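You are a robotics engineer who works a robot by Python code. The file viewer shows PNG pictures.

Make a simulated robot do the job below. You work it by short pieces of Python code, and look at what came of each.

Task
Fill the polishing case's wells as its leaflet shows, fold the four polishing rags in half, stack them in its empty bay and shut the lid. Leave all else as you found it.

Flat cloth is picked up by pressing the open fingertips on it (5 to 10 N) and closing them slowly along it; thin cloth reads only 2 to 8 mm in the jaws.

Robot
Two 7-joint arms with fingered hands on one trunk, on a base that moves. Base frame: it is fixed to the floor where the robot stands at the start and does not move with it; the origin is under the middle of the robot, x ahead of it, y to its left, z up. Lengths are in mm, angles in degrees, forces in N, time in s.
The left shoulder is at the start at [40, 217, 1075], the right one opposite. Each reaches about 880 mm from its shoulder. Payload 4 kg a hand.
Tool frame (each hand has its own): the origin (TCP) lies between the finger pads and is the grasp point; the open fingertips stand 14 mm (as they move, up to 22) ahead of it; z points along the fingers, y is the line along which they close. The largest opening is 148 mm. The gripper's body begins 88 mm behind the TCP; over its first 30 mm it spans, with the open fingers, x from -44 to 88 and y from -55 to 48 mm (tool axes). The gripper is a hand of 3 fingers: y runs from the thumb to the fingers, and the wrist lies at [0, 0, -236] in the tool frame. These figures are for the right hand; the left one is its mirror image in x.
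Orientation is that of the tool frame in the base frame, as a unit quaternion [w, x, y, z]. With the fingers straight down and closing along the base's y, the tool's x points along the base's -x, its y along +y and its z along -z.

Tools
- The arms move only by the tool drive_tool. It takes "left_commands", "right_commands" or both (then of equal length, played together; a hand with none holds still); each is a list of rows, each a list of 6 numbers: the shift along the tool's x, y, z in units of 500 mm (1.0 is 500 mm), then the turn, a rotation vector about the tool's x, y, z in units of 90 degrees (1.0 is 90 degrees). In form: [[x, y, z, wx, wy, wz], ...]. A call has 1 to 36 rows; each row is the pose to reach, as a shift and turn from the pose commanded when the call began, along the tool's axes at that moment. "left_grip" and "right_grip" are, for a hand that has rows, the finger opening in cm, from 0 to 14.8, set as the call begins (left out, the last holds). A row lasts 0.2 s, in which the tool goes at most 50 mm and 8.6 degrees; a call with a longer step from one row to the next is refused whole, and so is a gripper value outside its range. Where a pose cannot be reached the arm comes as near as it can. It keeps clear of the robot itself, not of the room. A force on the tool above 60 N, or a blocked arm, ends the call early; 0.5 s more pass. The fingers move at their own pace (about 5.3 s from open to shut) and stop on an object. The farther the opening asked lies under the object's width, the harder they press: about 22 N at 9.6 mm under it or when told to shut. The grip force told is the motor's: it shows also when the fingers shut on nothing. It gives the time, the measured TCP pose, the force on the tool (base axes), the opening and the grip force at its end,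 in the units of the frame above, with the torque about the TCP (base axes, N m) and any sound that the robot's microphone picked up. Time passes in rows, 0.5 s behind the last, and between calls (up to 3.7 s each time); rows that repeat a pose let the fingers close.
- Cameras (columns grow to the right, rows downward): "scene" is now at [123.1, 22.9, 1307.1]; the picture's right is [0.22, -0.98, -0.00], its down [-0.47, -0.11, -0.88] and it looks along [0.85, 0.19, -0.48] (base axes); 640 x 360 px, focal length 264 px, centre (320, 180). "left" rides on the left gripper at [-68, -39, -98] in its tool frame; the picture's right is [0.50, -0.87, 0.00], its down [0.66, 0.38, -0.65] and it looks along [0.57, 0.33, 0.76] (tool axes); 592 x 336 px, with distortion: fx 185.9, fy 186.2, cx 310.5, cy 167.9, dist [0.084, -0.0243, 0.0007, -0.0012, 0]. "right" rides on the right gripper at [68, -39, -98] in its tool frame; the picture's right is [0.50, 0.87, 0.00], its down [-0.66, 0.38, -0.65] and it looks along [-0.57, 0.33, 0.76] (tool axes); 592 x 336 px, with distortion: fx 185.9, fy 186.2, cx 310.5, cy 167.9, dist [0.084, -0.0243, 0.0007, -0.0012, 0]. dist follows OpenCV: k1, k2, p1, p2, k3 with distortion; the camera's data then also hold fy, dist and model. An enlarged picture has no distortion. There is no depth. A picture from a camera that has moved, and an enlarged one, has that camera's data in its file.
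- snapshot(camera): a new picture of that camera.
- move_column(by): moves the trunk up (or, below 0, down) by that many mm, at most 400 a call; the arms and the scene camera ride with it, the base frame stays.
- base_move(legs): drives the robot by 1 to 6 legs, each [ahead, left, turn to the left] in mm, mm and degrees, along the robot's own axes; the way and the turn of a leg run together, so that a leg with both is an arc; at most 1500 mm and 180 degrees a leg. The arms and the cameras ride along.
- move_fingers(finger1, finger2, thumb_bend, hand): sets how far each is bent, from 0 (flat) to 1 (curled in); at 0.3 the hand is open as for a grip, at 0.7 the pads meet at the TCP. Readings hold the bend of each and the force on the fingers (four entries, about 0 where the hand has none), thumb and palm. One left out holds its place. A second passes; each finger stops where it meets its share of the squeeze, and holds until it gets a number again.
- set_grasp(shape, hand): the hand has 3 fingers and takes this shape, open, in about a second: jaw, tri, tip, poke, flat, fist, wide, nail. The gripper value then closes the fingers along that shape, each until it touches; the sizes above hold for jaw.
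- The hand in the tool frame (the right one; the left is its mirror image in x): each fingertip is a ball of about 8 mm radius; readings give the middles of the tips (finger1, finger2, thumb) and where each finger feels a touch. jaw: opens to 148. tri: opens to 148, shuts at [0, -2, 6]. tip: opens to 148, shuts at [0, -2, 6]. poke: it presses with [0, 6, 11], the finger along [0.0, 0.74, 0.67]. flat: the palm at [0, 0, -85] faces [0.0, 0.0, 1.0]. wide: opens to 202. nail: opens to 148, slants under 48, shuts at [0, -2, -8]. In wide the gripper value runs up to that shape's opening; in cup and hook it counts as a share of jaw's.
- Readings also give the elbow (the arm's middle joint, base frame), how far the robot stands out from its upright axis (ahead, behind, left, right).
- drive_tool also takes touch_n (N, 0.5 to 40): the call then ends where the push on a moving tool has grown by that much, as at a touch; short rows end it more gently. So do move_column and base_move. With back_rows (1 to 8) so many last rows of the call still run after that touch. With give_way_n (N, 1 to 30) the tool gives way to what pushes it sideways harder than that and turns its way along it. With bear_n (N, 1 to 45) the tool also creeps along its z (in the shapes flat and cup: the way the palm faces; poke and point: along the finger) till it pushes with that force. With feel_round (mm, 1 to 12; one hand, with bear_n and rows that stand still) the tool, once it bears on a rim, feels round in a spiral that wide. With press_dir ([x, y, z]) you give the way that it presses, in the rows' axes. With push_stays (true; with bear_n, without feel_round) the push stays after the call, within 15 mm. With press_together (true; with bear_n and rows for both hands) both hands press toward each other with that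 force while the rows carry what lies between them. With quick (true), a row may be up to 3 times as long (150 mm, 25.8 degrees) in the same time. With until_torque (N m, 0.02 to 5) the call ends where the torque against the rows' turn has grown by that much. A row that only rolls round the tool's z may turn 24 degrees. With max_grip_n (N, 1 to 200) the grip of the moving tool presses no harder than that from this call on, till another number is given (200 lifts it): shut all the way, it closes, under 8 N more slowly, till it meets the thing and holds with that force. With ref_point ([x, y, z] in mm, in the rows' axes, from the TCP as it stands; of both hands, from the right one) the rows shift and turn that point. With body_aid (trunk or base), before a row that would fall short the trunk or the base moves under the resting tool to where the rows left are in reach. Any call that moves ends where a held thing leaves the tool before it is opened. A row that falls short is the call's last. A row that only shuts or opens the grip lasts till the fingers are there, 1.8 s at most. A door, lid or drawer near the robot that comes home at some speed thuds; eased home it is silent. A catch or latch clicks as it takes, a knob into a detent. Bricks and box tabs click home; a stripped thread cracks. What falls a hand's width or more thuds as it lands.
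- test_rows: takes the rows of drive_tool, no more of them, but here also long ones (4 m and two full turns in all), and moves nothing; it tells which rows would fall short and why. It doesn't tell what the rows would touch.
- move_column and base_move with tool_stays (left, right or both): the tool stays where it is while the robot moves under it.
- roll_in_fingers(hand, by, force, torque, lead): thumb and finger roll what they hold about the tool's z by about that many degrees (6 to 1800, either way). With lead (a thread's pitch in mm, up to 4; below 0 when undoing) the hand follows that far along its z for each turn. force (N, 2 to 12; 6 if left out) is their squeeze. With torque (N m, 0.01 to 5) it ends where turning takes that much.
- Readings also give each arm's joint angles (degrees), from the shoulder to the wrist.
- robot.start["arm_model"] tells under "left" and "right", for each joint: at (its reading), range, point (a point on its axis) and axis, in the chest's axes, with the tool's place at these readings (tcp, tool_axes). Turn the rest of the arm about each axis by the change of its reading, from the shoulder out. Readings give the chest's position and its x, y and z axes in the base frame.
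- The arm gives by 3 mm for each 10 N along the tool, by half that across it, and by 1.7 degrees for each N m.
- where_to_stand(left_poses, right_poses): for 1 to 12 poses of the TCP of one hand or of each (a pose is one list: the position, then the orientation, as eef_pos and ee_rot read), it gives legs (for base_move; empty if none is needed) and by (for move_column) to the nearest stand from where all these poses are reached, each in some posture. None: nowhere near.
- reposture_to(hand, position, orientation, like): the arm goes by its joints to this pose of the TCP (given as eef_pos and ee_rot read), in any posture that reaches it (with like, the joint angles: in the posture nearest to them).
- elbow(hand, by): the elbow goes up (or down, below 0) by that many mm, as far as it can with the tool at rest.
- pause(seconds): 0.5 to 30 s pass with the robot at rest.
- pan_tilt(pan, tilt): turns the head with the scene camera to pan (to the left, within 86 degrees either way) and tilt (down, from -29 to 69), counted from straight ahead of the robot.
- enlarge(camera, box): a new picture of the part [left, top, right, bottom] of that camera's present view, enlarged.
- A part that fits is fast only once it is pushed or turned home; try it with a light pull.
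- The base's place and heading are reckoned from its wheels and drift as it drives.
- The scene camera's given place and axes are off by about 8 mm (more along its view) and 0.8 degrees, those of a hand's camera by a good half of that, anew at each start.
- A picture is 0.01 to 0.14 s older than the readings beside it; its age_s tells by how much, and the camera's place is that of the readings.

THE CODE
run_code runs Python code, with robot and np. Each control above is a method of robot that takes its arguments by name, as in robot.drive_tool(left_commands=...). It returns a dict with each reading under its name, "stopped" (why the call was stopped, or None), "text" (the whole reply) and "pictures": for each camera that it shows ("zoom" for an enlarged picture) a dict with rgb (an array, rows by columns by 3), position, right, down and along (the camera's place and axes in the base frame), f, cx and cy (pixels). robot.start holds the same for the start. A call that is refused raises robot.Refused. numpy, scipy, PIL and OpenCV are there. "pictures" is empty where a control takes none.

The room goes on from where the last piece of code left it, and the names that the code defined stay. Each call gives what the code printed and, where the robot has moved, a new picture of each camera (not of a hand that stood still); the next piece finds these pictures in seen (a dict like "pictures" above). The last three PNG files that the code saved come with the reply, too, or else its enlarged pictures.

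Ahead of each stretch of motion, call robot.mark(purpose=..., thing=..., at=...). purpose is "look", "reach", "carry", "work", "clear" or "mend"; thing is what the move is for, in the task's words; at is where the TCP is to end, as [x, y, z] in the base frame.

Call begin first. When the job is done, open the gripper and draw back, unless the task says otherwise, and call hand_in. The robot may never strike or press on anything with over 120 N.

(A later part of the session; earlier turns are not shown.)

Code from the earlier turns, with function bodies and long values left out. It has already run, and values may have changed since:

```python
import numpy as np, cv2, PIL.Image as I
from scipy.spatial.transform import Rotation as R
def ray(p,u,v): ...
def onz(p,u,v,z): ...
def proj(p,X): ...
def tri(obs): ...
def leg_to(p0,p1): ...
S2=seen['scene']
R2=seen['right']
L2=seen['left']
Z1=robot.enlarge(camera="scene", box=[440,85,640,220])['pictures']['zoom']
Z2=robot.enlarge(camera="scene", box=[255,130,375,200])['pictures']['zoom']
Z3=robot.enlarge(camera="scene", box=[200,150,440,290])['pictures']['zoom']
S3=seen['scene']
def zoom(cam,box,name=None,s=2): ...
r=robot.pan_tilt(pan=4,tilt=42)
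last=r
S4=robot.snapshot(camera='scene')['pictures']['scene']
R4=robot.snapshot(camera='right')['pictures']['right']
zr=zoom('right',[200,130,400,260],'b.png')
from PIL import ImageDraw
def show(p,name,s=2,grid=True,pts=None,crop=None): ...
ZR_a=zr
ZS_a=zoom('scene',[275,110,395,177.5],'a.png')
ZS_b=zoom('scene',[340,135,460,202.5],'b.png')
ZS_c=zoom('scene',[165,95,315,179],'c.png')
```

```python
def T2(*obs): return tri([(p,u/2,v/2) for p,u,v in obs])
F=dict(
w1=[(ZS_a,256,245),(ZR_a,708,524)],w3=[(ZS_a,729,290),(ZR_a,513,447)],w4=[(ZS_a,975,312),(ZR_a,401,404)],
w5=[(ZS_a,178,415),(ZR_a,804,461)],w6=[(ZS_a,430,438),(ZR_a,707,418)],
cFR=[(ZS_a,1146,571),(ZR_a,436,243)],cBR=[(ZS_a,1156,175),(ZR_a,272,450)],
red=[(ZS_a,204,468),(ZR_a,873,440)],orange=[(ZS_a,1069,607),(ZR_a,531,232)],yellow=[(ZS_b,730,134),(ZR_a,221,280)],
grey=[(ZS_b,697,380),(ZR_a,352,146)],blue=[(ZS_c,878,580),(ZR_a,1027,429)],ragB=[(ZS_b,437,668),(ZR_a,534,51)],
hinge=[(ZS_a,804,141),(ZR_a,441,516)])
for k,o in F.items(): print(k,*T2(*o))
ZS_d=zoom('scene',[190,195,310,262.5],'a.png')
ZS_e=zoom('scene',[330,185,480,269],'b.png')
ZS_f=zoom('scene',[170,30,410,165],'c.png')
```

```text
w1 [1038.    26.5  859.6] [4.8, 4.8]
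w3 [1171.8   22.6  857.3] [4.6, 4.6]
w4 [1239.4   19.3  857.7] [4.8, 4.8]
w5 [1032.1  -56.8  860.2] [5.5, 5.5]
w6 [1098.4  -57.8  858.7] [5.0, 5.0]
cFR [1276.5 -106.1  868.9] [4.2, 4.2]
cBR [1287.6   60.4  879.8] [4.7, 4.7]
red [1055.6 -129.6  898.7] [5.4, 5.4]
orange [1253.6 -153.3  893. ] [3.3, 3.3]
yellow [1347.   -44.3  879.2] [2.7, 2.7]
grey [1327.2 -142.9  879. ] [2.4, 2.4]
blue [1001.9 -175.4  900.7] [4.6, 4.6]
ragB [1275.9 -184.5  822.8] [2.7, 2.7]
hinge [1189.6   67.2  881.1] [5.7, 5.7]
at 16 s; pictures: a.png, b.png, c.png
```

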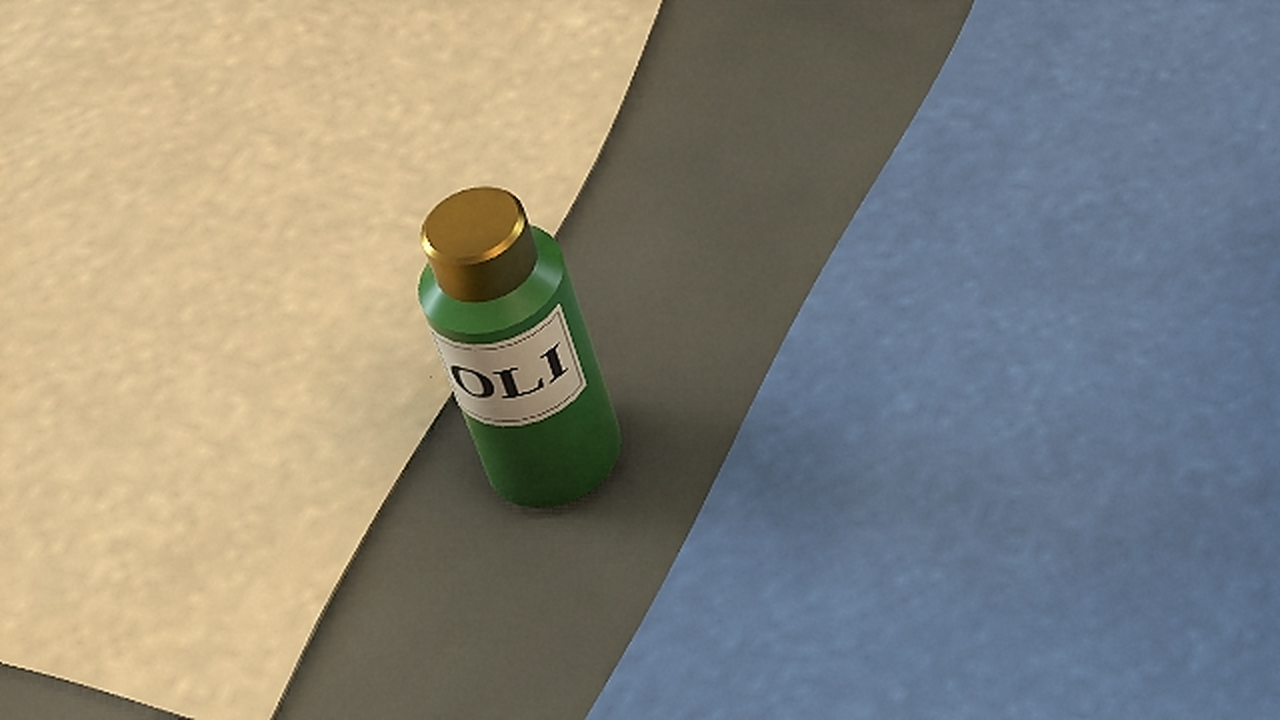

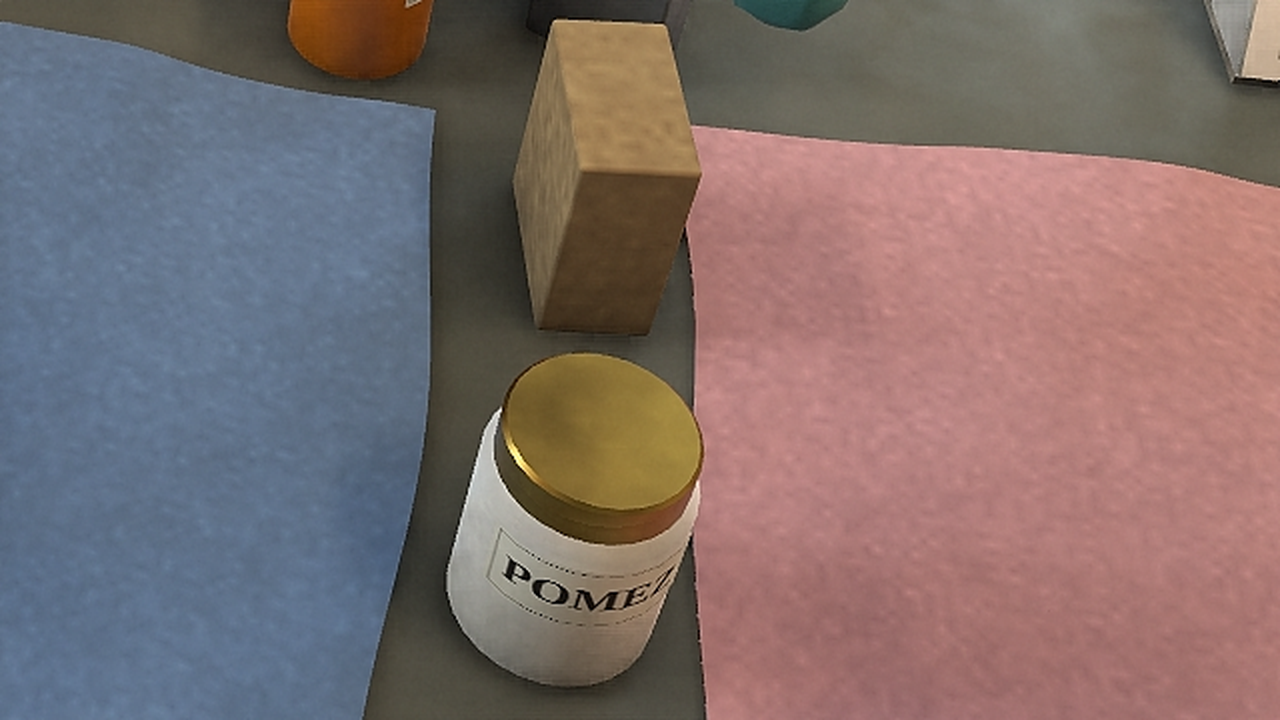

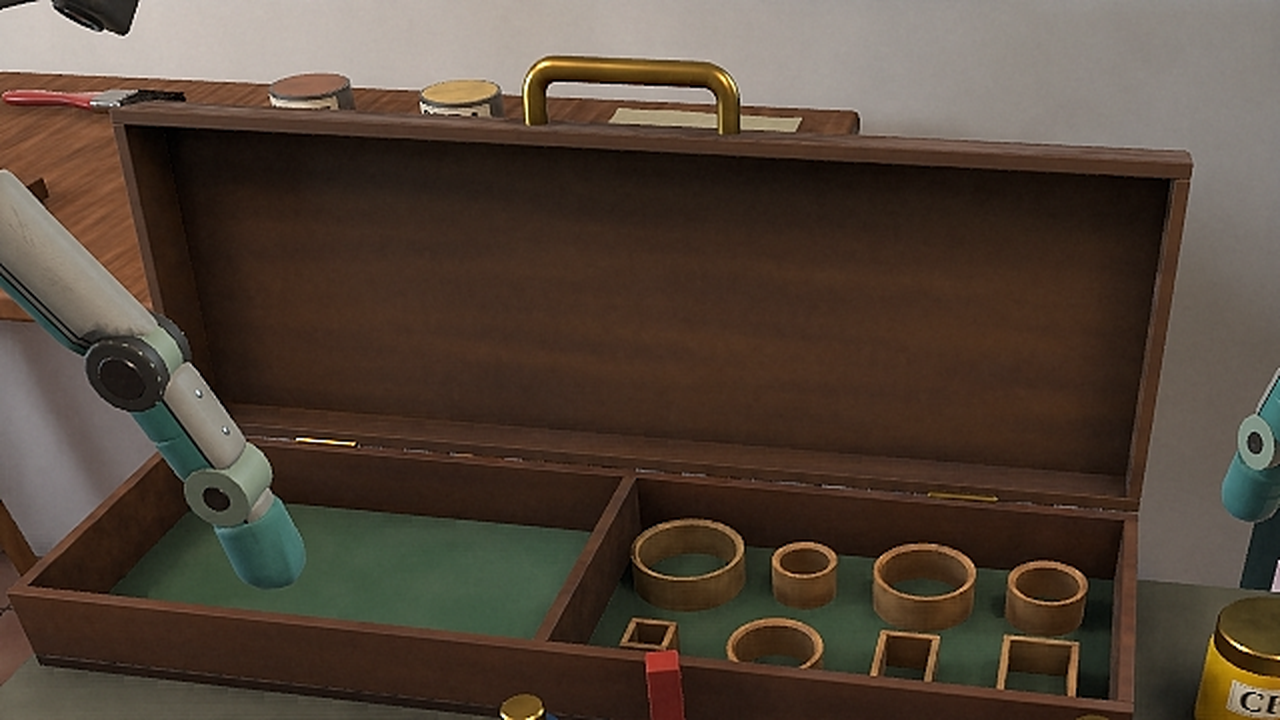

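```python
ZL_a=zoom('left',[190,0,430,150],'a.png')
ZR_b=zoom('right',[220,10,420,150],'b.png')
ZR_c=zoom('right',[170,170,430,336],'c.png')
```

```text
at 16 s; pictures: a.png, b.png, c.png
```

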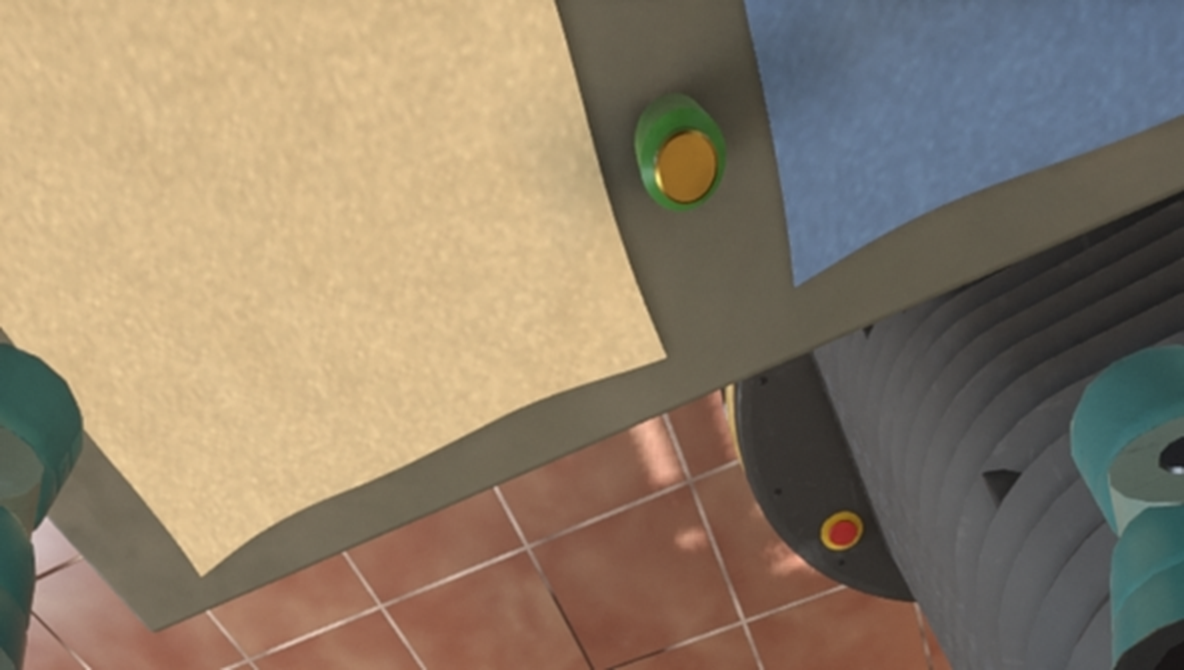

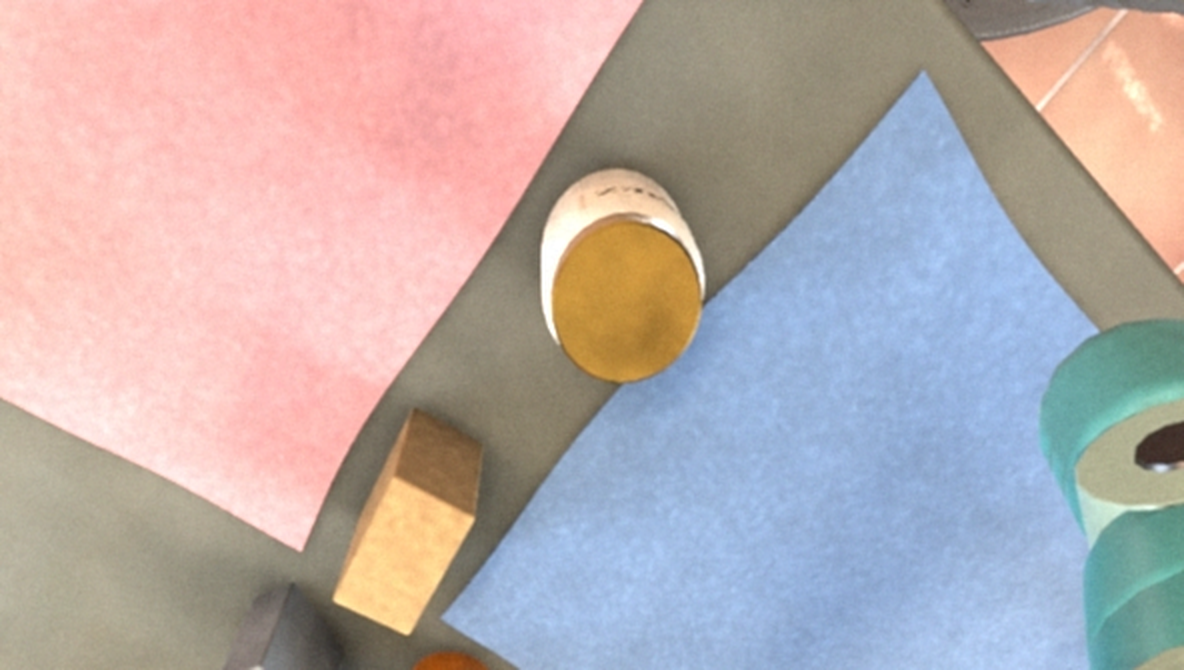

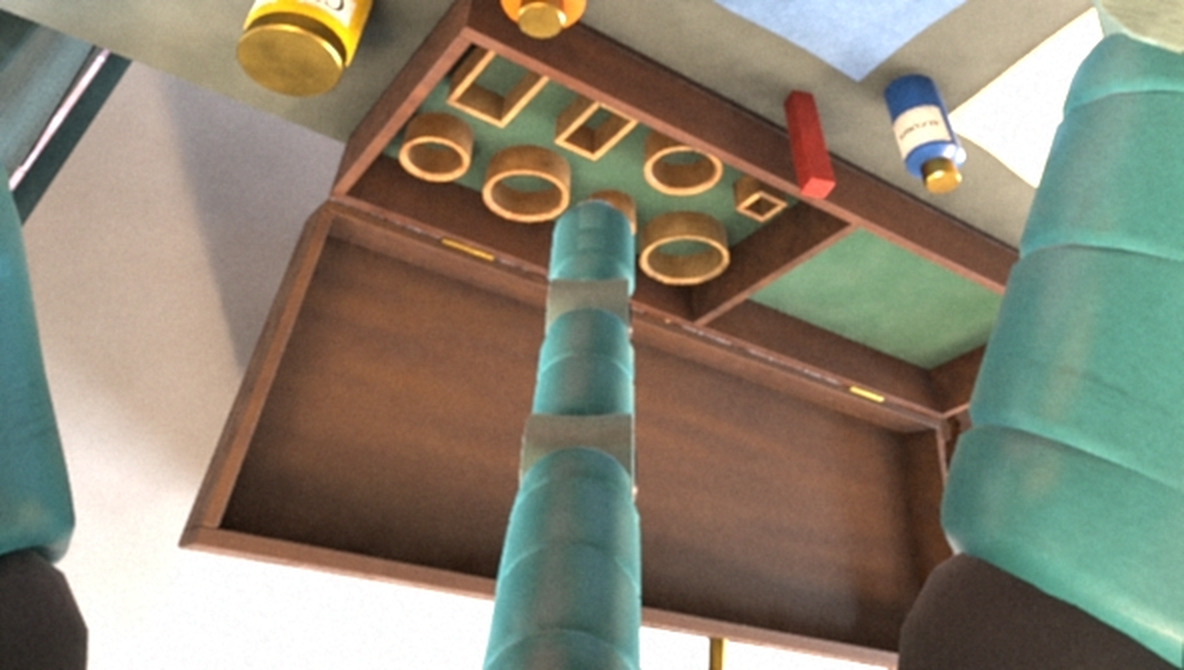

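```python
from scipy.optimize import least_squares
def tag(p,cam): p['cam']=cam; return p
for p in (S2,S3,S4,ZS_a,ZS_b,ZS_c,ZS_d,ZS_e,ZS_f,Z1,Z2,Z3): tag(p,'scene')
for p in (R2,R4,ZR_a,ZR_b,ZR_c): tag(p,'right')
for p in (L2,ZL_a): tag(p,'left')
_zoom=zoom
def zoom(cam,box,name=None,s=2):
    return tag(_zoom(cam,box,name,s),cam)
CAL={c:np.zeros(6) for c in ('scene','left','right')}
def cor(p,cal=None):
    c=(cal or CAL)[p['cam']]
    A=np.array([p['right'],p['down'],p['along']],float).T
    U,_,Vt=np.linalg.svd(A); A=U@Vt
    q=dict(p); q['position']=np.array(p['position'],float)+A@c[:3]
    B=A@R.from_rotvec(np.radians(c[3:])).as_matrix()
    q['right'],q['down'],q['along']=B.T
    return q
OBS=[]
def add(name,p,u,v,s=2,w=1.0): OBS.append((name,p,u/s,v/s,w))
for k,o in F.items():
    for p,u,v in o: add(k,p,u,v)
for n,u,v in [('green',686,166),('cFRrag',666,357),('cFLrag',201,576),('bFLrag',795,287),('tFL',157,631)]: add(n,ZL_a,u,v)
for n,u,v in [('white',626,301),('bFRrag',923,70),('ragB',441,618),('tanFR',394,478),('tanFL',474,516),('tanBL',409,634),('tanBR',333,601),('tanFRb',414,408),('tanFLb',483,447)]: add(n,ZR_b,u,v)
add('green',ZS_d,473,225)
for n,u,v in [('white',603,431),('tanBL',552,20),('tanBR',666,24),('tanFR',700,175),('tanFL',580,169),('tanFLb',538,329),('tanFRb',648,334),('ragB',435,110)]: add(n,ZS_e,u,v)
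for n,u,v in [('cFLrag',211,491),('cFRrag',429,527),('bFLrag',485,533),('bFRrag',738,590),('tFL',160,501),('bBLrag',573,365),('cBRrag',516,361)]: add(n,S4,u,v)
for n,u,v in [('bBLrag',923,308),('cBRrag',1033,346)]: add(n,ZR_a,u,v)
add('lidTR',ZS_f,1192,163); add('lidTR',ZR_c,178,546)
add('hingeL',ZS_c,564,155); add('hingeL',ZR_c,867,395)
add('divF',ZS_c,910,472); add('divF',ZR_a,925,487)
ZG={'table':dict(tanFRb=0,tanFLb=0,tFL=0,ragB=1.5,cFRrag=1.5,cFLrag=1.5,bFLrag=1.5,bFRrag=1.5,bBLrag=1.5,cBRrag=1.5),
    'well':dict(w1=0,w3=0,w4=0,w5=0,w6=0),'hinge':dict(hinge=0,hingeL=0),'tan':dict(tanFR=0,tanFL=0,tanBL=0,tanBR=0),'rim':dict(cFR=0,divF=0)}
VERT=[('tanFR','tanFRb'),('tanFL','tanFLb')]
KNOWN={}
PT={}
def BA(verbose=True,obs=None):
    obs=obs or OBS
    names=sorted({o[0] for o in obs}); cams=list(CAL); groups=list(ZG)
    for n in names:
        if n not in PT:
            oo=[(cor(p),u,v) for m,p,u,v,w in obs if m==n]
            ps={tuple(np.round(o[0]['position']/10)) for o in oo}
            PT[n]=tri(oo)[0] if len(ps)>1 else onz(*oo[0],860)
    x0=np.concatenate([CAL[c] for c in cams]+[PT[n] for n in names]+[[np.mean([PT[n][2]-d for n,d in ZG[g].items() if n in PT]) for g in groups]])
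    def unpack(x):
        cal={c:x[6*i:6*i+6] for i,c in enumerate(cams)}; k=6*len(cams)
        pt={n:x[k+3*i:k+3*i+3] for i,n in enumerate(names)}
        return cal,pt,dict(zip(groups,x[k+3*len(names):]))
    def res(x):
        cal,pt,gz=unpack(x); r=[]; cache={}
        for n,p,u,v,w in obs:
            if id(p) not in cache: cache[id(p)]=cor(p,cal)
            q=cache[id(p)]; dist=np.linalg.norm(pt[n]-q['position'])
            sig=np.hypot(0.6,0.4*q['f']/dist)
            r+=list((proj(q,pt[n])-[u,v])/sig*w)
        for c in cams:
            s=(8,0.8) if c=='scene' else (4.5,0.45)
            r+=list(cal[c][:3]/s[0]*1.5)+list(cal[c][3:]/s[1]*1.5)
        for g in groups:
            r+=[(pt[n][2]-d-gz[g])/0.5 for n,d in ZG[g].items() if n in pt]
        for a,b in VERT:
            if a in pt and b in pt: r+=list((pt[a]-pt[b])[:2]/0.5)
        for n,(X,s) in KNOWN.items():
            if n in pt: r+=list((pt[n]-X)/s)
            elif n in gz: r+=[(gz[n]-X)/s]
        return np.array(r)
    sol=least_squares(res,x0,loss='soft_l1',f_scale=2.0)
    cal,pt,gz=unpack(sol.x); CAL.update(cal); PT.update(pt)
    cov=np.linalg.pinv(sol.jac.T@sol.jac); sd=np.sqrt(np.diag(cov)); cs,ps,gs=unpack(sd)
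    rr=res(sol.x)
    if verbose:
        for c in cams: print(c,np.round(cal[c],2).tolist(),'+-',np.round(cs[c],2).tolist())
        print({g:round(float(z),1) for g,z in gz.items()})
        for n in names:
            if verbose is True or n in verbose: print(n,pt[n],ps[n],[round(float(np.hypot(*rr[2*i:2*i+2])),1) for i,o in enumerate(obs) if o[0]==n])
    return gz
gz=BA()
```

```text
scene [-2.3, -0.47, -15.36, -0.04, -0.47, -0.01] +- [3.06, 3.12, 4.65, 0.26, 0.25, 0.18]
left [1.85, -2.54, -5.34, 0.22, 0.09, -0.08] +- [3.07, 2.82, 3.14, 0.29, 0.29, 0.25]
right [3.72, -1.75, 3.69, 0.48, -0.12, -0.12] +- [3.25, 2.66, 3.06, 0.23, 0.22, 0.21]
{'table': 817.7, 'well': 847.8, 'hinge': 870.2, 'tan': 880.1, 'rim': 869.2}
bBLrag [1025.2 -158.5  819.3] [3.5 4.4 5.2] [1.0, 0.5]
bFLrag [ 992.8 -409.9  819.2] [3.4 3.  5.2] [0.3, 0.9]
bFRrag [1242.7 -436.9  819.2] [2.8 3.1 5.2] [0.6, 1.5]
blue [ 988.6 -169.   889.4] [3.7 4.3 4.8] [0.7, 0.9]
cBR [1283.8   66.8  873.1] [3.6 8.2 5.7] [0.5, 0.7]
cBRrag [ 951.9 -167.7  819.2] [4.1 4.3 5.2] [2.8, 0.9]
cFLrag [ 688.8 -399.7  819.3] [6.6 3.3 5.2] [0.6, 0.8]
cFR [1273.5 -110.4  868.9] [3.2 5.2 5.1] [1.5, 1.5]
cFRrag [ 936.  -410.7  819.2] [3.8 3.  5.2] [0.1, 0.3]
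divF [973.4 -88.5 869.5] [4.  5.2 5.1] [0.9, 2.0]
green [ 967.9 -342.4  889.3] [3.4 2.8 4.3] [0.1, 0.1]
grey [1324.5 -148.4  880.8] [3.5 4.8 4.9] [0.7, 0.9]
hinge [1182.7   79.7  870.3] [3.3 8.  5.6] [0.2, 0.4]
hingeL [784.1 101.1 870.2] [6.8 8.2 5.6] [0.8, 1.4]
lidTR [1289.3  138.  1045.4] [3.6 9.5 4.2] [2.8, 1.6]
orange [1250.7 -154.8  890.6] [3.  4.5 4.7] [0.3, 0.4]
ragB [1273.4 -186.   819.2] [3.1 4.1 5.2] [0.2, 0.6, 0.7, 0.4]
red [1045.  -123.   888.4] [3.3 4.8 4.8] [0.5, 0.7]
tFL [ 643.2 -414.9  817.6] [7.2 3.5 5.2] [0.8, 0.8]
tanBL [1294.1 -209.1  880.1] [3.2 3.9 4.6] [0.4, 0.3]
tanBR [1323.7 -207.   880.1] [3.4 4.  4.6] [0.9, 0.7]
tanFL [1296.9 -262.6  880. ] [3.1 3.4 4.6] [0.2, 0.4]
tanFLb [1297.1 -262.6  817.7] [3.2 3.4 5.2] [2.0, 1.5]
tanFR [1326.  -260.7  880. ] [3.4 3.5 4.6] [1.1, 0.7]
tanFRb [1326.2 -260.8  817.6] [3.4 3.5 5.2] [0.7, 1.1]
w1 [1025.4   39.2  847.7] [3.9 6.9 5.4] [1.0, 2.8]
w3 [1164.9   31.4  847.8] [3.2 6.9 5.4] [0.8, 1.4]
w4 [1234.7   28.2  848. ] [3.3 6.9 5.4] [0.9, 1.0]
w5 [1019.7  -47.1  847.8] [3.7 5.7 5.4] [0.2, 0.3]
w6 [1089.3  -49.7  847.8] [3.3 5.7 5.4] [0.3, 0.4]
white [1293.8 -345.3  883.7] [3.  3.  4.5] [0.9, 0.8]
yellow [1343.7  -49.1  880.3] [3.8 6.4 5.4] [1.5, 2.6]
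at 16 s; pictures: none, as the robot has not moved
```

```python
ZL_b=zoom('left',[330,0,592,200],'a.png')
ZR_d=zoom('right',[330,0,592,140],'b.png')
def quat(M):
    q=R.from_matrix(M).as_quat(); return [float(q[3]),float(q[0]),float(q[1]),float(q[2])]
def qmat(q): return R.from_quat([q[1],q[2],q[3],q[0]]).as_matrix()
def down(yaw):
    # fingers down; tool y (thumb -> fingers) points along the compass angle yaw
    a=np.radians(yaw); y=np.array([np.cos(a),np.sin(a),0]); z=np.array([0,0,-1.]); return np.c_[np.cross(y,z),y,z]
for hand in ('left','right'):
    poses=[[*p,*quat(down(180))] for p in ([1025,39,890],[1235,28,890],[1344,-49,870],[968,-342,870],[1294,-345,870])]
    r=robot.where_to_stand(**{hand+'_poses':poses}); print(hand,r)
```

```text
left {'stopped': None, 'text': 'legs: [[150.0, 75.0, 0.0], [0.0, 0.0, -90.0]]\nby: -200.0', 'legs': [[150.0, 75.0, 0.0], [0.0, 0.0, -90.0]], 'by': -200.0, 'pictures': {}}
right {'stopped': None, 'text': 'legs: [[150.0, 0.0, 0.0], [0.0, 0.0, 90.0]]\nby: -200.0', 'legs': [[150.0, 0.0, 0.0], [0.0, 0.0, 90.0]], 'by': -200.0, 'pictures': {}}
at 16 s; pictures: scene, a.png, b.png
```

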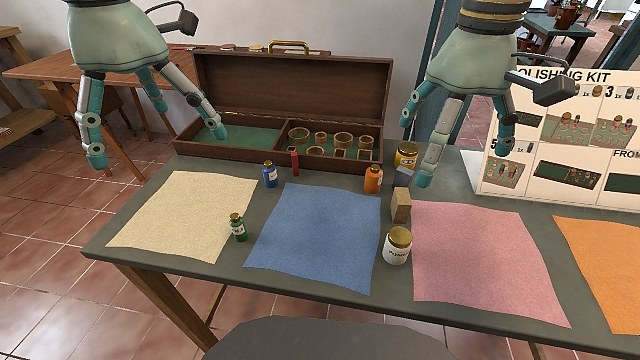

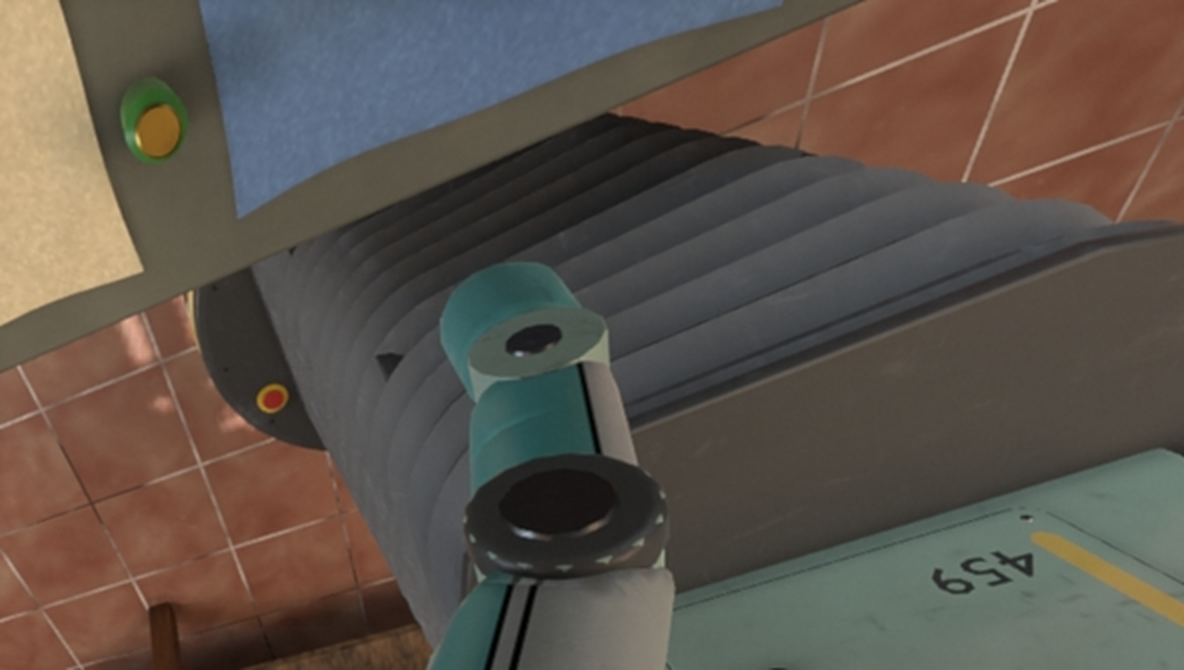

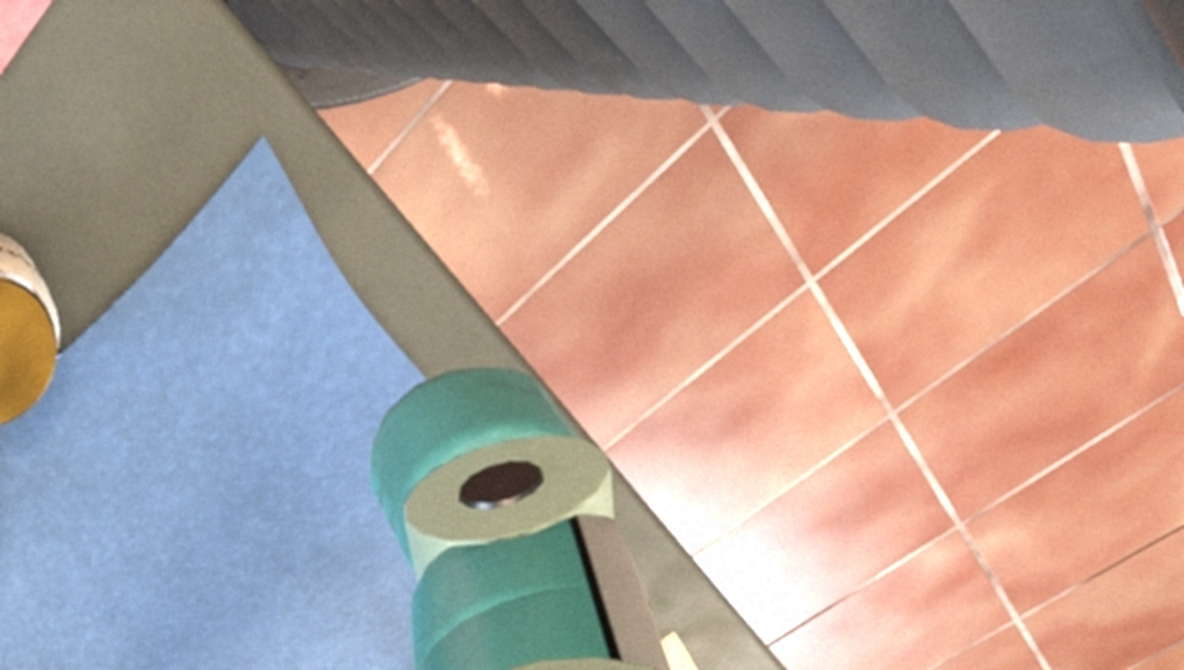

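```python
def plane(p,a,b,s=2):
    q=cor(p); o,d1=ray(q,a[0]/s,a[1]/s); _,d2=ray(q,b[0]/s,b[1]/s); n=np.cross(d1,d2); n/=np.linalg.norm(n); return n,o
def torobot(X,base=None):
    b=base or last['robot x, y, heading']; h=np.radians(b[2]); d=np.array(X[:2])-b[:2]
    return np.array([d[0]*np.cos(h)+d[1]*np.sin(h),-d[0]*np.sin(h)+d[1]*np.cos(h),X[2]])
n,o=plane(ZL_b,(640,430),(1100,243))
for uv in [(545,632),(680,640),(815,652)]:
    oo,d=ray(cor(S4),uv[0]/2,uv[1]/2); X=oo+d*((o-oo)@n)/(d@n); print(torobot(X))
zt=X[2]
for uv in [(403,718),(440,677),(480,648),(545,632),(815,652),(870,678),(912,718)]: print(uv,torobot(onz(cor(S4),uv[0]/2,uv[1]/2,zt)))
# silhouettes
for p,a,b in [(ZL_b,(255,270),(430,650)),(ZL_b,(620,115),(1100,205)),(ZR_d,(450,80),(1150,143))]:
    n,o=plane(p,a,b); c=np.array([*last['robot x, y, heading'][:2],820]); 
    h=np.radians(92.5); print('dist',(o-c)@n,'dir',np.degrees(np.arctan2(n[1],n[0]))-92.5,n[2])
print('table edge',[torobot(onz(cor(S4),u/2,v/2,817.7)) for u,v in [(160,501),(640,591),(1279,712)]])
print([onz(cor(S4),u/2,v/2,817.7) for u,v in [(160,501),(640,591),(1279,712)]])
print([onz(cor(ZR_d),u/2,v/2,817.7) for u,v in [(222,0),(780,668)]])
```

```text
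[229.5  78.7 947.6]
[231.7  -5.7 947.1]
[232.3 -88.4 944.9]
(403, 718) [178.4 149.6 944.9]
(440, 677) [200.3 136.2 944.9]
(480, 648) [218.  117.4 944.9]
(545, 632) [230.4  79.3 944.9]
(815, 652) [232.3 -88.4 944.9]
(870, 678) [ 220.4 -118.5  944.9]
(912, 718) [ 201.7 -137.3  944.9]
dist 165.4911148935144 dir -266.42646789213006 -0.04604043281658677
dist -245.0873501130996 dir -217.72411714765585 0.005327729996543815
dist 243.9869904403732 dir 26.39056549083064 -0.0054360670515350125
table edge [array([371.7, 535.6, 817.7]), array([317.6,  27. , 817.7]), array([ 263.7, -472.8,  817.7])]
[array([ 642.6, -415.5,  817.7]), array([1153.1, -447.3,  817.7]), array([1654.7, -479.5,  817.7])]
[array([1278.4, -453.9,  817.7]), array([ 869.9, -427.7,  817.7])]
at 16 s; pictures: none, as the robot has not moved
```

```python
AM=robot.start['arm_model']
def fk(hand,q,full=False):
    m=AM[hand]; Rm=np.eye(3); t=np.zeros(3); pts=[]; axs=[]
    for i in range(7):
        a=np.array(m['axis'][i],float); a/=np.linalg.norm(a); p=np.array(m['point'][i],float)
        pts.append(Rm@p+t); axs.append(Rm@a)
        Ri=R.from_rotvec(a*np.radians(q[i]-m['at'][i])).as_matrix()
        t=Rm@(p-Ri@p)+t; Rm=Rm@Ri
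    A=np.array(m['tool_axes']).T; U,_,Vt=np.linalg.svd(A); A=U@Vt
    P=Rm@np.array(m['tcp'])+t
    return (P,Rm@A,np.array(pts),np.array(axs)) if full else (P,Rm@A)
def chest_of(base,z):
    h=np.radians(base[2]); C=np.array([[np.cos(h),-np.sin(h),0],[np.sin(h),np.cos(h),0],[0,0,1]])
    return np.array([base[0],base[1],z])+C@np.array([4,0,0]),C
def ik(hand,P,M,chest,q0,it=150,center=0.02):
    c,C=chest; Pc=C.T@(np.array(P)-c); Mc=C.T@M
    rg=np.array(AM[hand]['range']); q=np.array(q0,float); mid=rg.mean(1); half=(rg[:,1]-rg[:,0])/2
    for k in range(it):
        p,m,pts,axs=fk(hand,q,True)
        e=np.r_[Pc-p,R.from_matrix(Mc@m.T).as_rotvec()*250]
        J=np.array([np.r_[np.cross(axs[i],p-pts[i]),axs[i]*250] for i in range(7)]).T
        if np.linalg.norm(e)>60: e=e*60/np.linalg.norm(e)
        Jp=J.T@np.linalg.inv(J@J.T+15**2*np.eye(6))
        g=-((q-mid)/half)**7*center*(k<it-20)
        dq=Jp@e+(np.eye(7)-np.linalg.pinv(J)@J)@g*5
        q=np.clip(q+np.degrees(dq),rg[:,0],rg[:,1])
    p,m,pts,axs=fk(hand,q,True)
    err=np.linalg.norm(Pc-p)+np.linalg.norm(R.from_matrix(Mc@m.T).as_rotvec())*250
    return q,err,np.minimum(q-rg[:,0],rg[:,1]-q).min(),c+C@pts[3]
TO=np.array([1153.1,-447.3]); TA=-3.6
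def uv2w(u,v,z=0):
    a=np.radians(TA); return np.array([TO[0]+u*np.cos(a)-v*np.sin(a),TO[1]+u*np.sin(a)+v*np.cos(a),z])
def w2uv(X):
    a=np.radians(TA); d=np.array(X[:2])-TO; return np.array([d[0]*np.cos(a)+d[1]*np.sin(a),-d[0]*np.sin(a)+d[1]*np.cos(a),X[2]])
for n in ('w1','w4','w5','green','yellow','white','blue','red','orange','grey','tanFL','tanBR','cFR','cBR','lidTR','hinge','divF'): print(n,w2uv(PT[n]))
for th,zc in [(40,1074),(45,1074),(45,1200)]:
    t=np.radians(th); d=147*np.cos(t)+80*np.sin(t)+85+28
    uc=-40-(217*np.cos(t)-40*np.sin(t))
    base=[*uv2w(uc,-d)[:2],90+TA+th]; print(th,zc,base)
    for yaw in (176,206):
      q=last['right_joint angles']
      for n,z in [('green',885),('w1',885),('w1',980),('w4',885),('yellow',875),('white',875),('white',980)]:
        q,e,mg,el=ik('right',[*PT[n][:2],z],down(yaw),chest_of(base,zc),q)
        print('  ',yaw,n,z,q.round(0),round(e,1),round(mg),w2uv(el).round(0))
```

```text
w1 [-158.   477.5  847.7]
w4 [ 51.6 479.7 848. ]
w5 [-158.2  391.1  847.8]
green [-191.4   93.1  889.3]
yellow [165.2 409.4 880.3]
white [134.1 110.6 883.7]
blue [-181.7  267.4  889.4]
red [-128.2  316.9  888.4]
orange [ 79.  298.  890.6]
grey [152.3 309.  880.8]
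tanFL [131.9 193.4 880. ]
tanBR [155.2 250.5 880.1]
cFR [ 99.  343.8 868.9]
cBR [ 98.2 521.3 873.1]
lidTR [  99.2  592.7 1045.4]
hinge [ -3.5 527.8 870.3]
divF [-201.9  346.8  869.5]
40 1074 [np.float64(955.5411210478246), np.float64(-712.4499300856609), 126.4]
   176 green 885 [  72.   52.  -55.  144. -134.  143.  168.] 21.8 0 [  16.  251. 1018.]
   176 w1 885 [ 101.   52. -105.   56. -116.  109.   98.] 0.0 42 [   9.  253. 1118.]
   176 w1 980 [ 113.   47. -112.   48. -117.  121.   88.] 0.0 35 [ -10.  245. 1172.]
   176 w4 885 [ 106.   73. -106.   57. -123.  113.   77.] 0.0 41 [ 135.  213. 1106.]
   176 yellow 875 [  87.   92.  -80.   72. -133.  119.   70.] 0.0 31 [ 231.  140. 1079.]
   176 white 875 [  75.  134.  -78.  142. -113.  100.  108.] 0.0 2 [ 321.  -95. 1138.]
   176 white 980 [  70.  135.  -52.  135. -104.  118.   97.] 0.0 9 [ 313.  -99. 1173.]
   206 green 885 [  88.   56.  -76.  144. -121.  121.  150.] 24.2 0 [  35.  252. 1077.]
   206 w1 885 [ 102.   52. -105.   56. -115.  109.   68.] 0.0 42 [   9.  253. 1119.]
   206 w1 980 [ 113.   47. -112.   48. -117.  121.   58.] 0.0 35 [ -10.  245. 1172.]
   206 w4 885 [ 106.   73. -106.   57. -123.  113.   47.] 0.0 41 [ 135.  213. 1106.]
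   206 yellow 875 [  87.   92.  -80.   72. -133.  119.   40.] 0.0 31 [ 231.  140. 1079.]
   206 white 875 [  74.  134.  -77.  142. -112.   99.   78.] 0.0 2 [ 320.  -95. 1145.]
   206 white 980 [  70.  135.  -52.  135. -103.  118.   67.] 0.0 9 [ 313. -100. 1174.]
45 1074 [np.float64(971.0939627237951), np.float64(-709.9031730673613), 131.4]
   176 green 885 [  69.   54.  -50.  144. -135.  146.  171.] 39.8 0 [  -1.  267. 1010.]
   176 w1 885 [ 103.   59. -104.   62. -118.  110.  102.] 0.0 43 [  25.  266. 1115.]
   176 w1 980 [ 117.   55. -113.   55. -119.  122.   92.] 0.0 34 [   9.  259. 1169.]
   176 w4 885 [ 108.   81. -104.   63. -129.  117.   78.] 0.0 35 [ 151.  220. 1095.]
   176 yellow 875 [  61.  101.  -63.   77. -119.  109.   77.] 0.0 45 [ 242.  141. 1109.]
   176 white 875 [  78.  141.  -80.  144. -114.  102.  107.] 0.0 0 [ 322.  -95. 1134.]
   176 white 980 [  76.  140.  -54.  137. -107.  125.   95.] 0.0 7 [ 319.  -89. 1152.]
   206 green 885 [  85.   59.  -71.  144. -121.  124.  153.] 44.1 0 [  20.  269. 1068.]
   206 w1 885 [ 103.   59. -105.   62. -118.  110.   72.] 0.0 42 [  25.  266. 1116.]
   206 w1 980 [ 117.   55. -113.   55. -119.  122.   62.] 0.0 34 [   9.  259. 1170.]
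   206 w4 885 [ 108.   81. -104.   63. -129.  117.   48.] 0.0 35 [ 151.  220. 1095.]
   206 yellow 875 [  61.  101.  -63.   77. -119.  109.   47.] 0.0 45 [ 241.  141. 1109.]
   206 white 875 [  76.  141.  -79.  144. -113.  100.   78.] 0.0 0 [ 321.  -95. 1142.]
   206 white 980 [  76.  140.  -54.  137. -106.  125.   65.] 0.0 7 [ 318.  -90. 1153.]
45 1200 [np.float64(971.0939627237951), np.float64(-709.9031730673613), 131.4]
   176 green 885 [  46.   56.  -59.  144. -157.  133.  169.] 29.4 0 [  41.  235. 1057.]
   176 w1 885 [  82.   59.  -94.   61. -117.   95.  108.] 0.0 47 [  20.  268. 1171.]
   176 w1 980 [  98.   60. -103.   63. -117.  106.  104.] 0.0 44 [  26.  268. 1226.]
   176 w4 885 [  78.   80.  -92.   62. -113.   92.   89.] 0.0 51 [ 146.  223. 1180.]
   176 yellow 875 [  58.   97.  -83.   75. -102.   80.   88.] 0.0 50 [ 229.  157. 1213.]
   176 white 875 [  66.  130. -109.  141. -129.   65.  133.] 0.0 3 [ 312.  -24. 1278.]
   176 white 980 [  68.  141.  -84.  144. -111.   85.  115.] 3.8 0 [ 312.  -86. 1303.]
   206 green 885 [  62.   59.  -79.  144. -147.  116.  153.] 31.8 0 [  37.  254. 1108.]
   206 w1 885 [  84.   59.  -97.   61. -115.   94.   79.] 0.0 49 [  19.  269. 1175.]
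   206 w1 980 [  99.   60. -104.   63. -117.  105.   75.] 0.0 43 [  26.  268. 1227.]
   206 w4 885 [  78.   80.  -92.   62. -113.   92.   59.] 0.0 51 [ 146.  224. 1181.]
   206 yellow 875 [  58.   97.  -84.   75. -102.   80.   58.] 0.0 50 [ 229.  157. 1213.]
   206 white 875 [  51.  128. -105.  141. -128.   51.  113.] 0.0 3 [ 291.   12. 1319.]
   206 white 980 [  55.  142.  -84.  144. -106.   69.   89.] 3.9 0 [ 292.  -72. 1357.]
at 16 s; pictures: none, as the robot has not moved
```

```python
for th,us,zc in [(28,-30,1150),(32,-30,1150),(32,-20,1220),(36,-20,1220)]:
    t=np.radians(th); d=147*np.cos(t)+80*np.sin(t)+85+28
    uc=us-(217*np.cos(t)-40*np.sin(t))
    base=[*uv2w(uc,-d)[:2],90+TA+th]; print(th,zc,np.round(base))
    for yaw in (206,):
      q=last['right_joint angles']
      for n,z in [('green',885),('green',980),('w1',885),('w1',980),('w4',885),('yellow',875),('white',875),('white',980)]:
        q,e,mg,el=ik('right',[*PT[n][:2],z],down(yaw),chest_of(base,zc),q,it=80)
        print('  ',yaw,n,z,q.round(0),round(e,1),round(mg),w2uv(el).round(0))
```

```text
28 1150 [ 933. -714.  114.]
   206 green 885 [  82.   47.  -87.  140. -133.  113.  144.] 0.0 4 [  63.  209. 1113.]
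   206 green 980 [  96.   47.  -82.  139. -116.  116.  142.] 0.0 5 [  61.  210. 1186.]
   206 w1 885 [  90.   30. -101.   32. -112.  101.   59.] 0.0 30 [ -46.  222. 1145.]
   206 w1 980 [  99.   29. -106.   30. -113.  112.   52.] 0.0 28 [ -53.  219. 1199.]
   206 w4 885 [  90.   51. -102.   37. -112.  100.   43.] 0.0 35 [  87.  204. 1147.]
   206 yellow 875 [  90.   73.  -99.   60. -116.   99.   45.] 0.0 48 [ 208.  136. 1146.]
   206 white 875 [  75.  113.  -90.  137. -123.   91.   86.] 0.0 7 [ 330.  -77. 1179.]
   206 white 980 [  64.  117.  -60.  136. -110.  104.   77.] 0.0 8 [ 325.  -93. 1227.]
32 1150 [ 943. -715.  118.]
   206 green 885 [  80.   50.  -85.  142. -134.  114.  146.] 0.0 2 [  56.  222. 1108.]
   206 green 980 [  95.   49.  -80.  141. -117.  118.  145.] 0.0 3 [  52.  224. 1179.]
   206 w1 885 [  90.   38. -101.   42. -113.  100.   65.] 0.0 40 [ -22.  235. 1148.]
   206 w1 980 [ 101.   37. -106.   40. -113.  111.   58.] 0.0 38 [ -27.  231. 1204.]
   206 w4 885 [  91.   59. -102.   45. -113.  100.   48.] 0.0 43 [ 109.  208. 1150.]
   206 yellow 875 [  89.   79.  -97.   65. -117.   99.   47.] 0.0 47 [ 219.  137. 1145.]
   206 white 875 [  74.  118.  -92.  139. -123.   89.   88.] 0.0 5 [ 330.  -73. 1189.]
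   206 white 980 [  65.  123.  -63.  138. -108.  101.   78.] 0.0 6 [ 324.  -93. 1238.]
32 1220 [ 953. -715.  118.]
   206 green 885 [  71.   48.  -91.  138. -144.  109.  147.] 0.0 6 [  59.  216. 1134.]
   206 green 980 [  83.   48.  -83.  141. -130.  116.  146.] 0.0 3 [  53.  227. 1194.]
   206 w1 885 [  82.   34.  -98.   34. -112.   93.   65.] 0.0 32 [ -37.  232. 1174.]
   206 w1 980 [  93.   36. -103.   41. -112.  103.   64.] 0.0 39 [ -21.  235. 1233.]
   206 w4 885 [  81.   56.  -98.   41. -109.   91.   50.] 0.0 39 [ 102.  212. 1182.]
   206 yellow 875 [  75.   76.  -94.   63. -110.   87.   53.] 0.0 53 [ 217.  147. 1190.]
   206 white 875 [  57.  110.  -96.  136. -129.   67.  105.] 0.0 8 [ 325.  -17. 1270.]
   206 white 980 [  55.  120.  -73.  140. -113.   80.   92.] 0.0 4 [ 327.  -63. 1320.]
36 1220 [ 964. -715.  122.]
   206 green 885 [  68.   51.  -89.  139. -146.  110.  149.] 0.0 5 [  53.  228. 1129.]
   206 green 980 [  81.   51.  -80.  143. -131.  118.  148.] 0.0 1 [  45.  240. 1187.]
   206 w1 885 [  82.   41.  -96.   43. -113.   93.   71.] 0.0 41 [ -15.  244. 1177.]
   206 w1 980 [  94.   43. -103.   48. -113.  103.   69.] 0.0 44 [  -2.  246. 1235.]
   206 w4 885 [  81.   63.  -97.   49. -109.   90.   55.] 0.0 47 [ 121.  217. 1186.]
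   206 yellow 875 [  72.   82.  -92.   67. -109.   85.   56.] 0.0 55 [ 227.  151. 1196.]
   206 white 875 [  56.  114. -100.  138. -130.   63.  110.] 0.0 6 [ 322.   -2. 1284.]
   206 white 980 [  54.  126.  -76.  142. -112.   75.   95.] 0.0 2 [ 322.  -56. 1338.]
at 16 s; pictures: none, as the robot has not moved
```

```python
from scipy.spatial.transform import Slerp
for p in [o[1] for o in OBS]+[S2,S3,S4,ZL_b,ZR_d]: p['stand']=0
def pose(h): return np.array(last[h+'_eef_pos'],float), qmat(last[h+'_ee_rot'])
def smooth_path(ps,Ms,rad=40):
    # dense, corner-rounded path through the way points
    ps=[np.array(p,float) for p in ps]; n=len(ps)
    sl=Slerp(np.arange(n),R.from_matrix(np.array(Ms)))
    L=[max(np.linalg.norm(ps[i+1]-ps[i]),1e-6) for i in range(n-1)]
    f=lambda s:(lambda i:ps[i]+(ps[i+1]-ps[i])*(s-i))(min(int(s),n-2))
    out=[];ss=[];s0=0
    for i in range(1,n-1):
        ra=rad[i-1] if np.ndim(rad) else rad
        a=i-min(ra/L[i-1],0.5); b=i+min(ra/L[i],0.5)
        for s in np.linspace(s0,a,30,endpoint=False): out.append(f(s)); ss.append(s)
        for t in np.linspace(0,1,20,endpoint=False):
            out.append((1-t)**2*f(a)+2*t*(1-t)*ps[i]+t*t*f(b)); ss.append((1-t)**2*a+2*t*(1-t)*i+t*t*b)
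        s0=b
    for s in np.linspace(s0,n-1,31): out.append(f(s)); ss.append(s)
    return np.array(out),np.array(ss),sl
def plan(h,wps,step=40,rad=40,n=None,ease=True):
    p0,M0=pose(h); ps=[p0]; Ms=[M0]
    for w in wps:
        if isinstance(w,tuple): ps.append(np.array(w[0],float)); Ms.append(w[1])
        else: ps.append(np.array(w,float)); Ms.append(Ms[-1])
    D,ss,sl=smooth_path(ps,Ms,rad); Rs=sl(np.clip(ss,0,len(ps)-1))
    dl=np.linalg.norm(np.diff(D,axis=0),axis=1); da=np.degrees((Rs[:-1].inv()*Rs[1:]).magnitude())
    cost=np.r_[0,np.cumsum(np.maximum(dl/step,da/7.5)+1e-9)]
    tot=cost[-1]
    if n is None: n=max(1,int(np.ceil(tot+(1.2 if ease and tot>1 else 0))))
    w=np.ones(n)
    if ease and n>=3: w[0]=0.5; w[-1]=0.35
    c=np.cumsum(w)/w.sum()*tot
    P=np.array([np.interp(c,cost,D[:,k]) for k in range(3)]).T; Q=sl(np.clip(np.interp(c,cost,ss),0,len(ps)-1)).as_matrix()
    return P,Q
def torows(h,P,Q):
    p0,M0=pose(h)
    return [[*map(float,M0.T@(p-p0)/500),*map(float,np.degrees(R.from_matrix(M0.T@m).as_rotvec())/90)] for p,m in zip(P,Q)]
def brief(r,hs=('right',)):
    print('t',r.get('t'),'stopped:',r['stopped'],[l for l in r['text'].split('\n') if ':' not in l or not l.split(':')[0].startswith(('left_','right_','t','robot x','stands','chest','head'))])
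    for h in hs:
        print(h,'pos',r[h+'_eef_pos'],'uv',w2uv(r[h+'_eef_pos']),'F',r[h+'_contact_force'],'w',r[h+'_gripper_width'],'gf',r[h+'_grasp_force'],'ff',r[h+'_finger forces'],'\n  tips',r[h+'_fingertips'],'q',r[h+'_joint angles'],'chest z',r['chest position'][2])
def go(h,wps,grip=None,step=40,rad=40,test=True,hold=0,ease=True,**kw):
    global last
    P,Q=plan(h,wps,step,rad,ease=ease); rows=torows(h,P,Q); rows+= [rows[-1]]*hold
    if test:
        t=robot.test_rows(**{h+'_commands':rows})
        if 'short' in t['text'] and not any(s in t['text'].lower() for s in ('no row','none')): print('TEST:',t['text']); raise RuntimeError('rows fall short')
    a={h+'_commands':rows}
    if grip is not None: a[h+'_grip']=grip/10
    last=robot.drive_tool(**a,**kw); brief(last,(h,)); return last
th=30; t=np.radians(th); d=147*np.cos(t)+80*np.sin(t)+85+30; uc=-25-(217*np.cos(t)-40*np.sin(t))
base=[*uv2w(uc,-d)[:2],90+TA+th]; print(base)
robot.mark(purpose="reach", thing="green bottle", at=[float(x) for x in uv2w(-287,162,1160)])
last=robot.base_move(legs=[leg_to(last['robot x, y, heading'],base)]); print(last['stopped'],last['robot x, y, heading'])
last=robot.move_column(by=90)
last=robot.pan_tilt(pan=-42,tilt=45); brief(last)
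P,Q=plan('right',[([*PT['green'][:2],935],down(206))])
print(robot.test_rows(right_commands=torows('right',P,Q)))
```

```text
[np.float64(942.8270620284993), np.float64(-716.9346497271865), 116.4]
None [945.8, -719.3, 115.9]
t 22.4 stopped: None []
right pos [879.7, -269.1, 1167.1] uv [-284.   160.7 1167.1] F [0.1, 0.4, -0.1] w 147.8 gf 0.1 ff [0.1, 0.0, 0.1, 0.0, 0.0, 0.1] 
  tips [[71.1, 40.4, 6.3], [-70.9, 40.9, 5.6], [0.3, -82.0, 5.9]] q [116.4, 32.4, -81.6, 101.0, -113.3, 135.2, 113.9] chest z 1163.6
{'stopped': None, 'text': 'every row is in reach\nright fingertips at the last pose, as now bent (base frame): [[962.0, -425.0, 930.0], [900.0, -298.0, 930.0], [1042.0, -308.0, 930.0]]', 'every row is in reach': '', 'right fingertips at the last pose, as now bent (base frame)': [[962.0, -425.0, 930.0], [900.0, -298.0, 930.0], [1042.0, -308.0, 930.0]], 'pictures': {}}
at 22 s; pictures: scene, right, left
```

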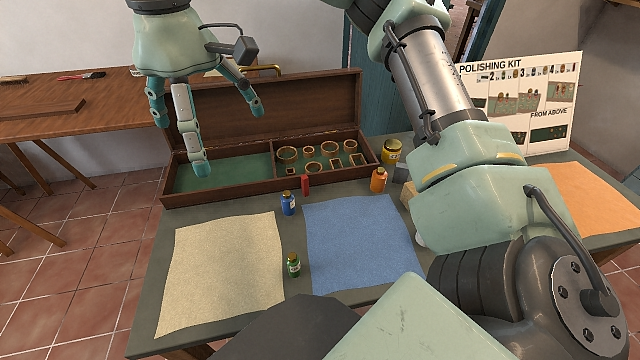

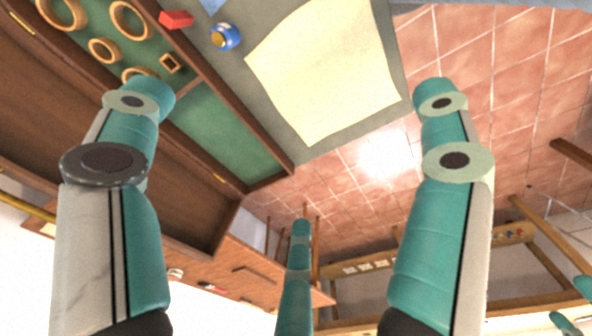

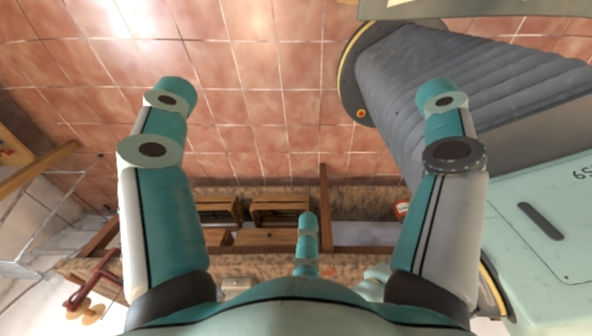

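```python
STAND=1
_zoom2=zoom
def zoom(cam,box,name=None,s=2):
    p=_zoom2(cam,box,name,s); p['stand']=STAND; return p
def snap(cam):
    p=tag(robot.snapshot(camera=cam)['pictures'][cam],cam); p['stand']=STAND; return p
S5=snap('scene'); R5=snap('right')
A1=zoom('scene',[265,125,385,192.5],'a.png')
A2=zoom('scene',[250,160,410,250],'b.png')
A3=zoom('right',[0,0,260,148],'c.png')
```

```text
at 22 s; pictures: a.png, b.png, c.png
```

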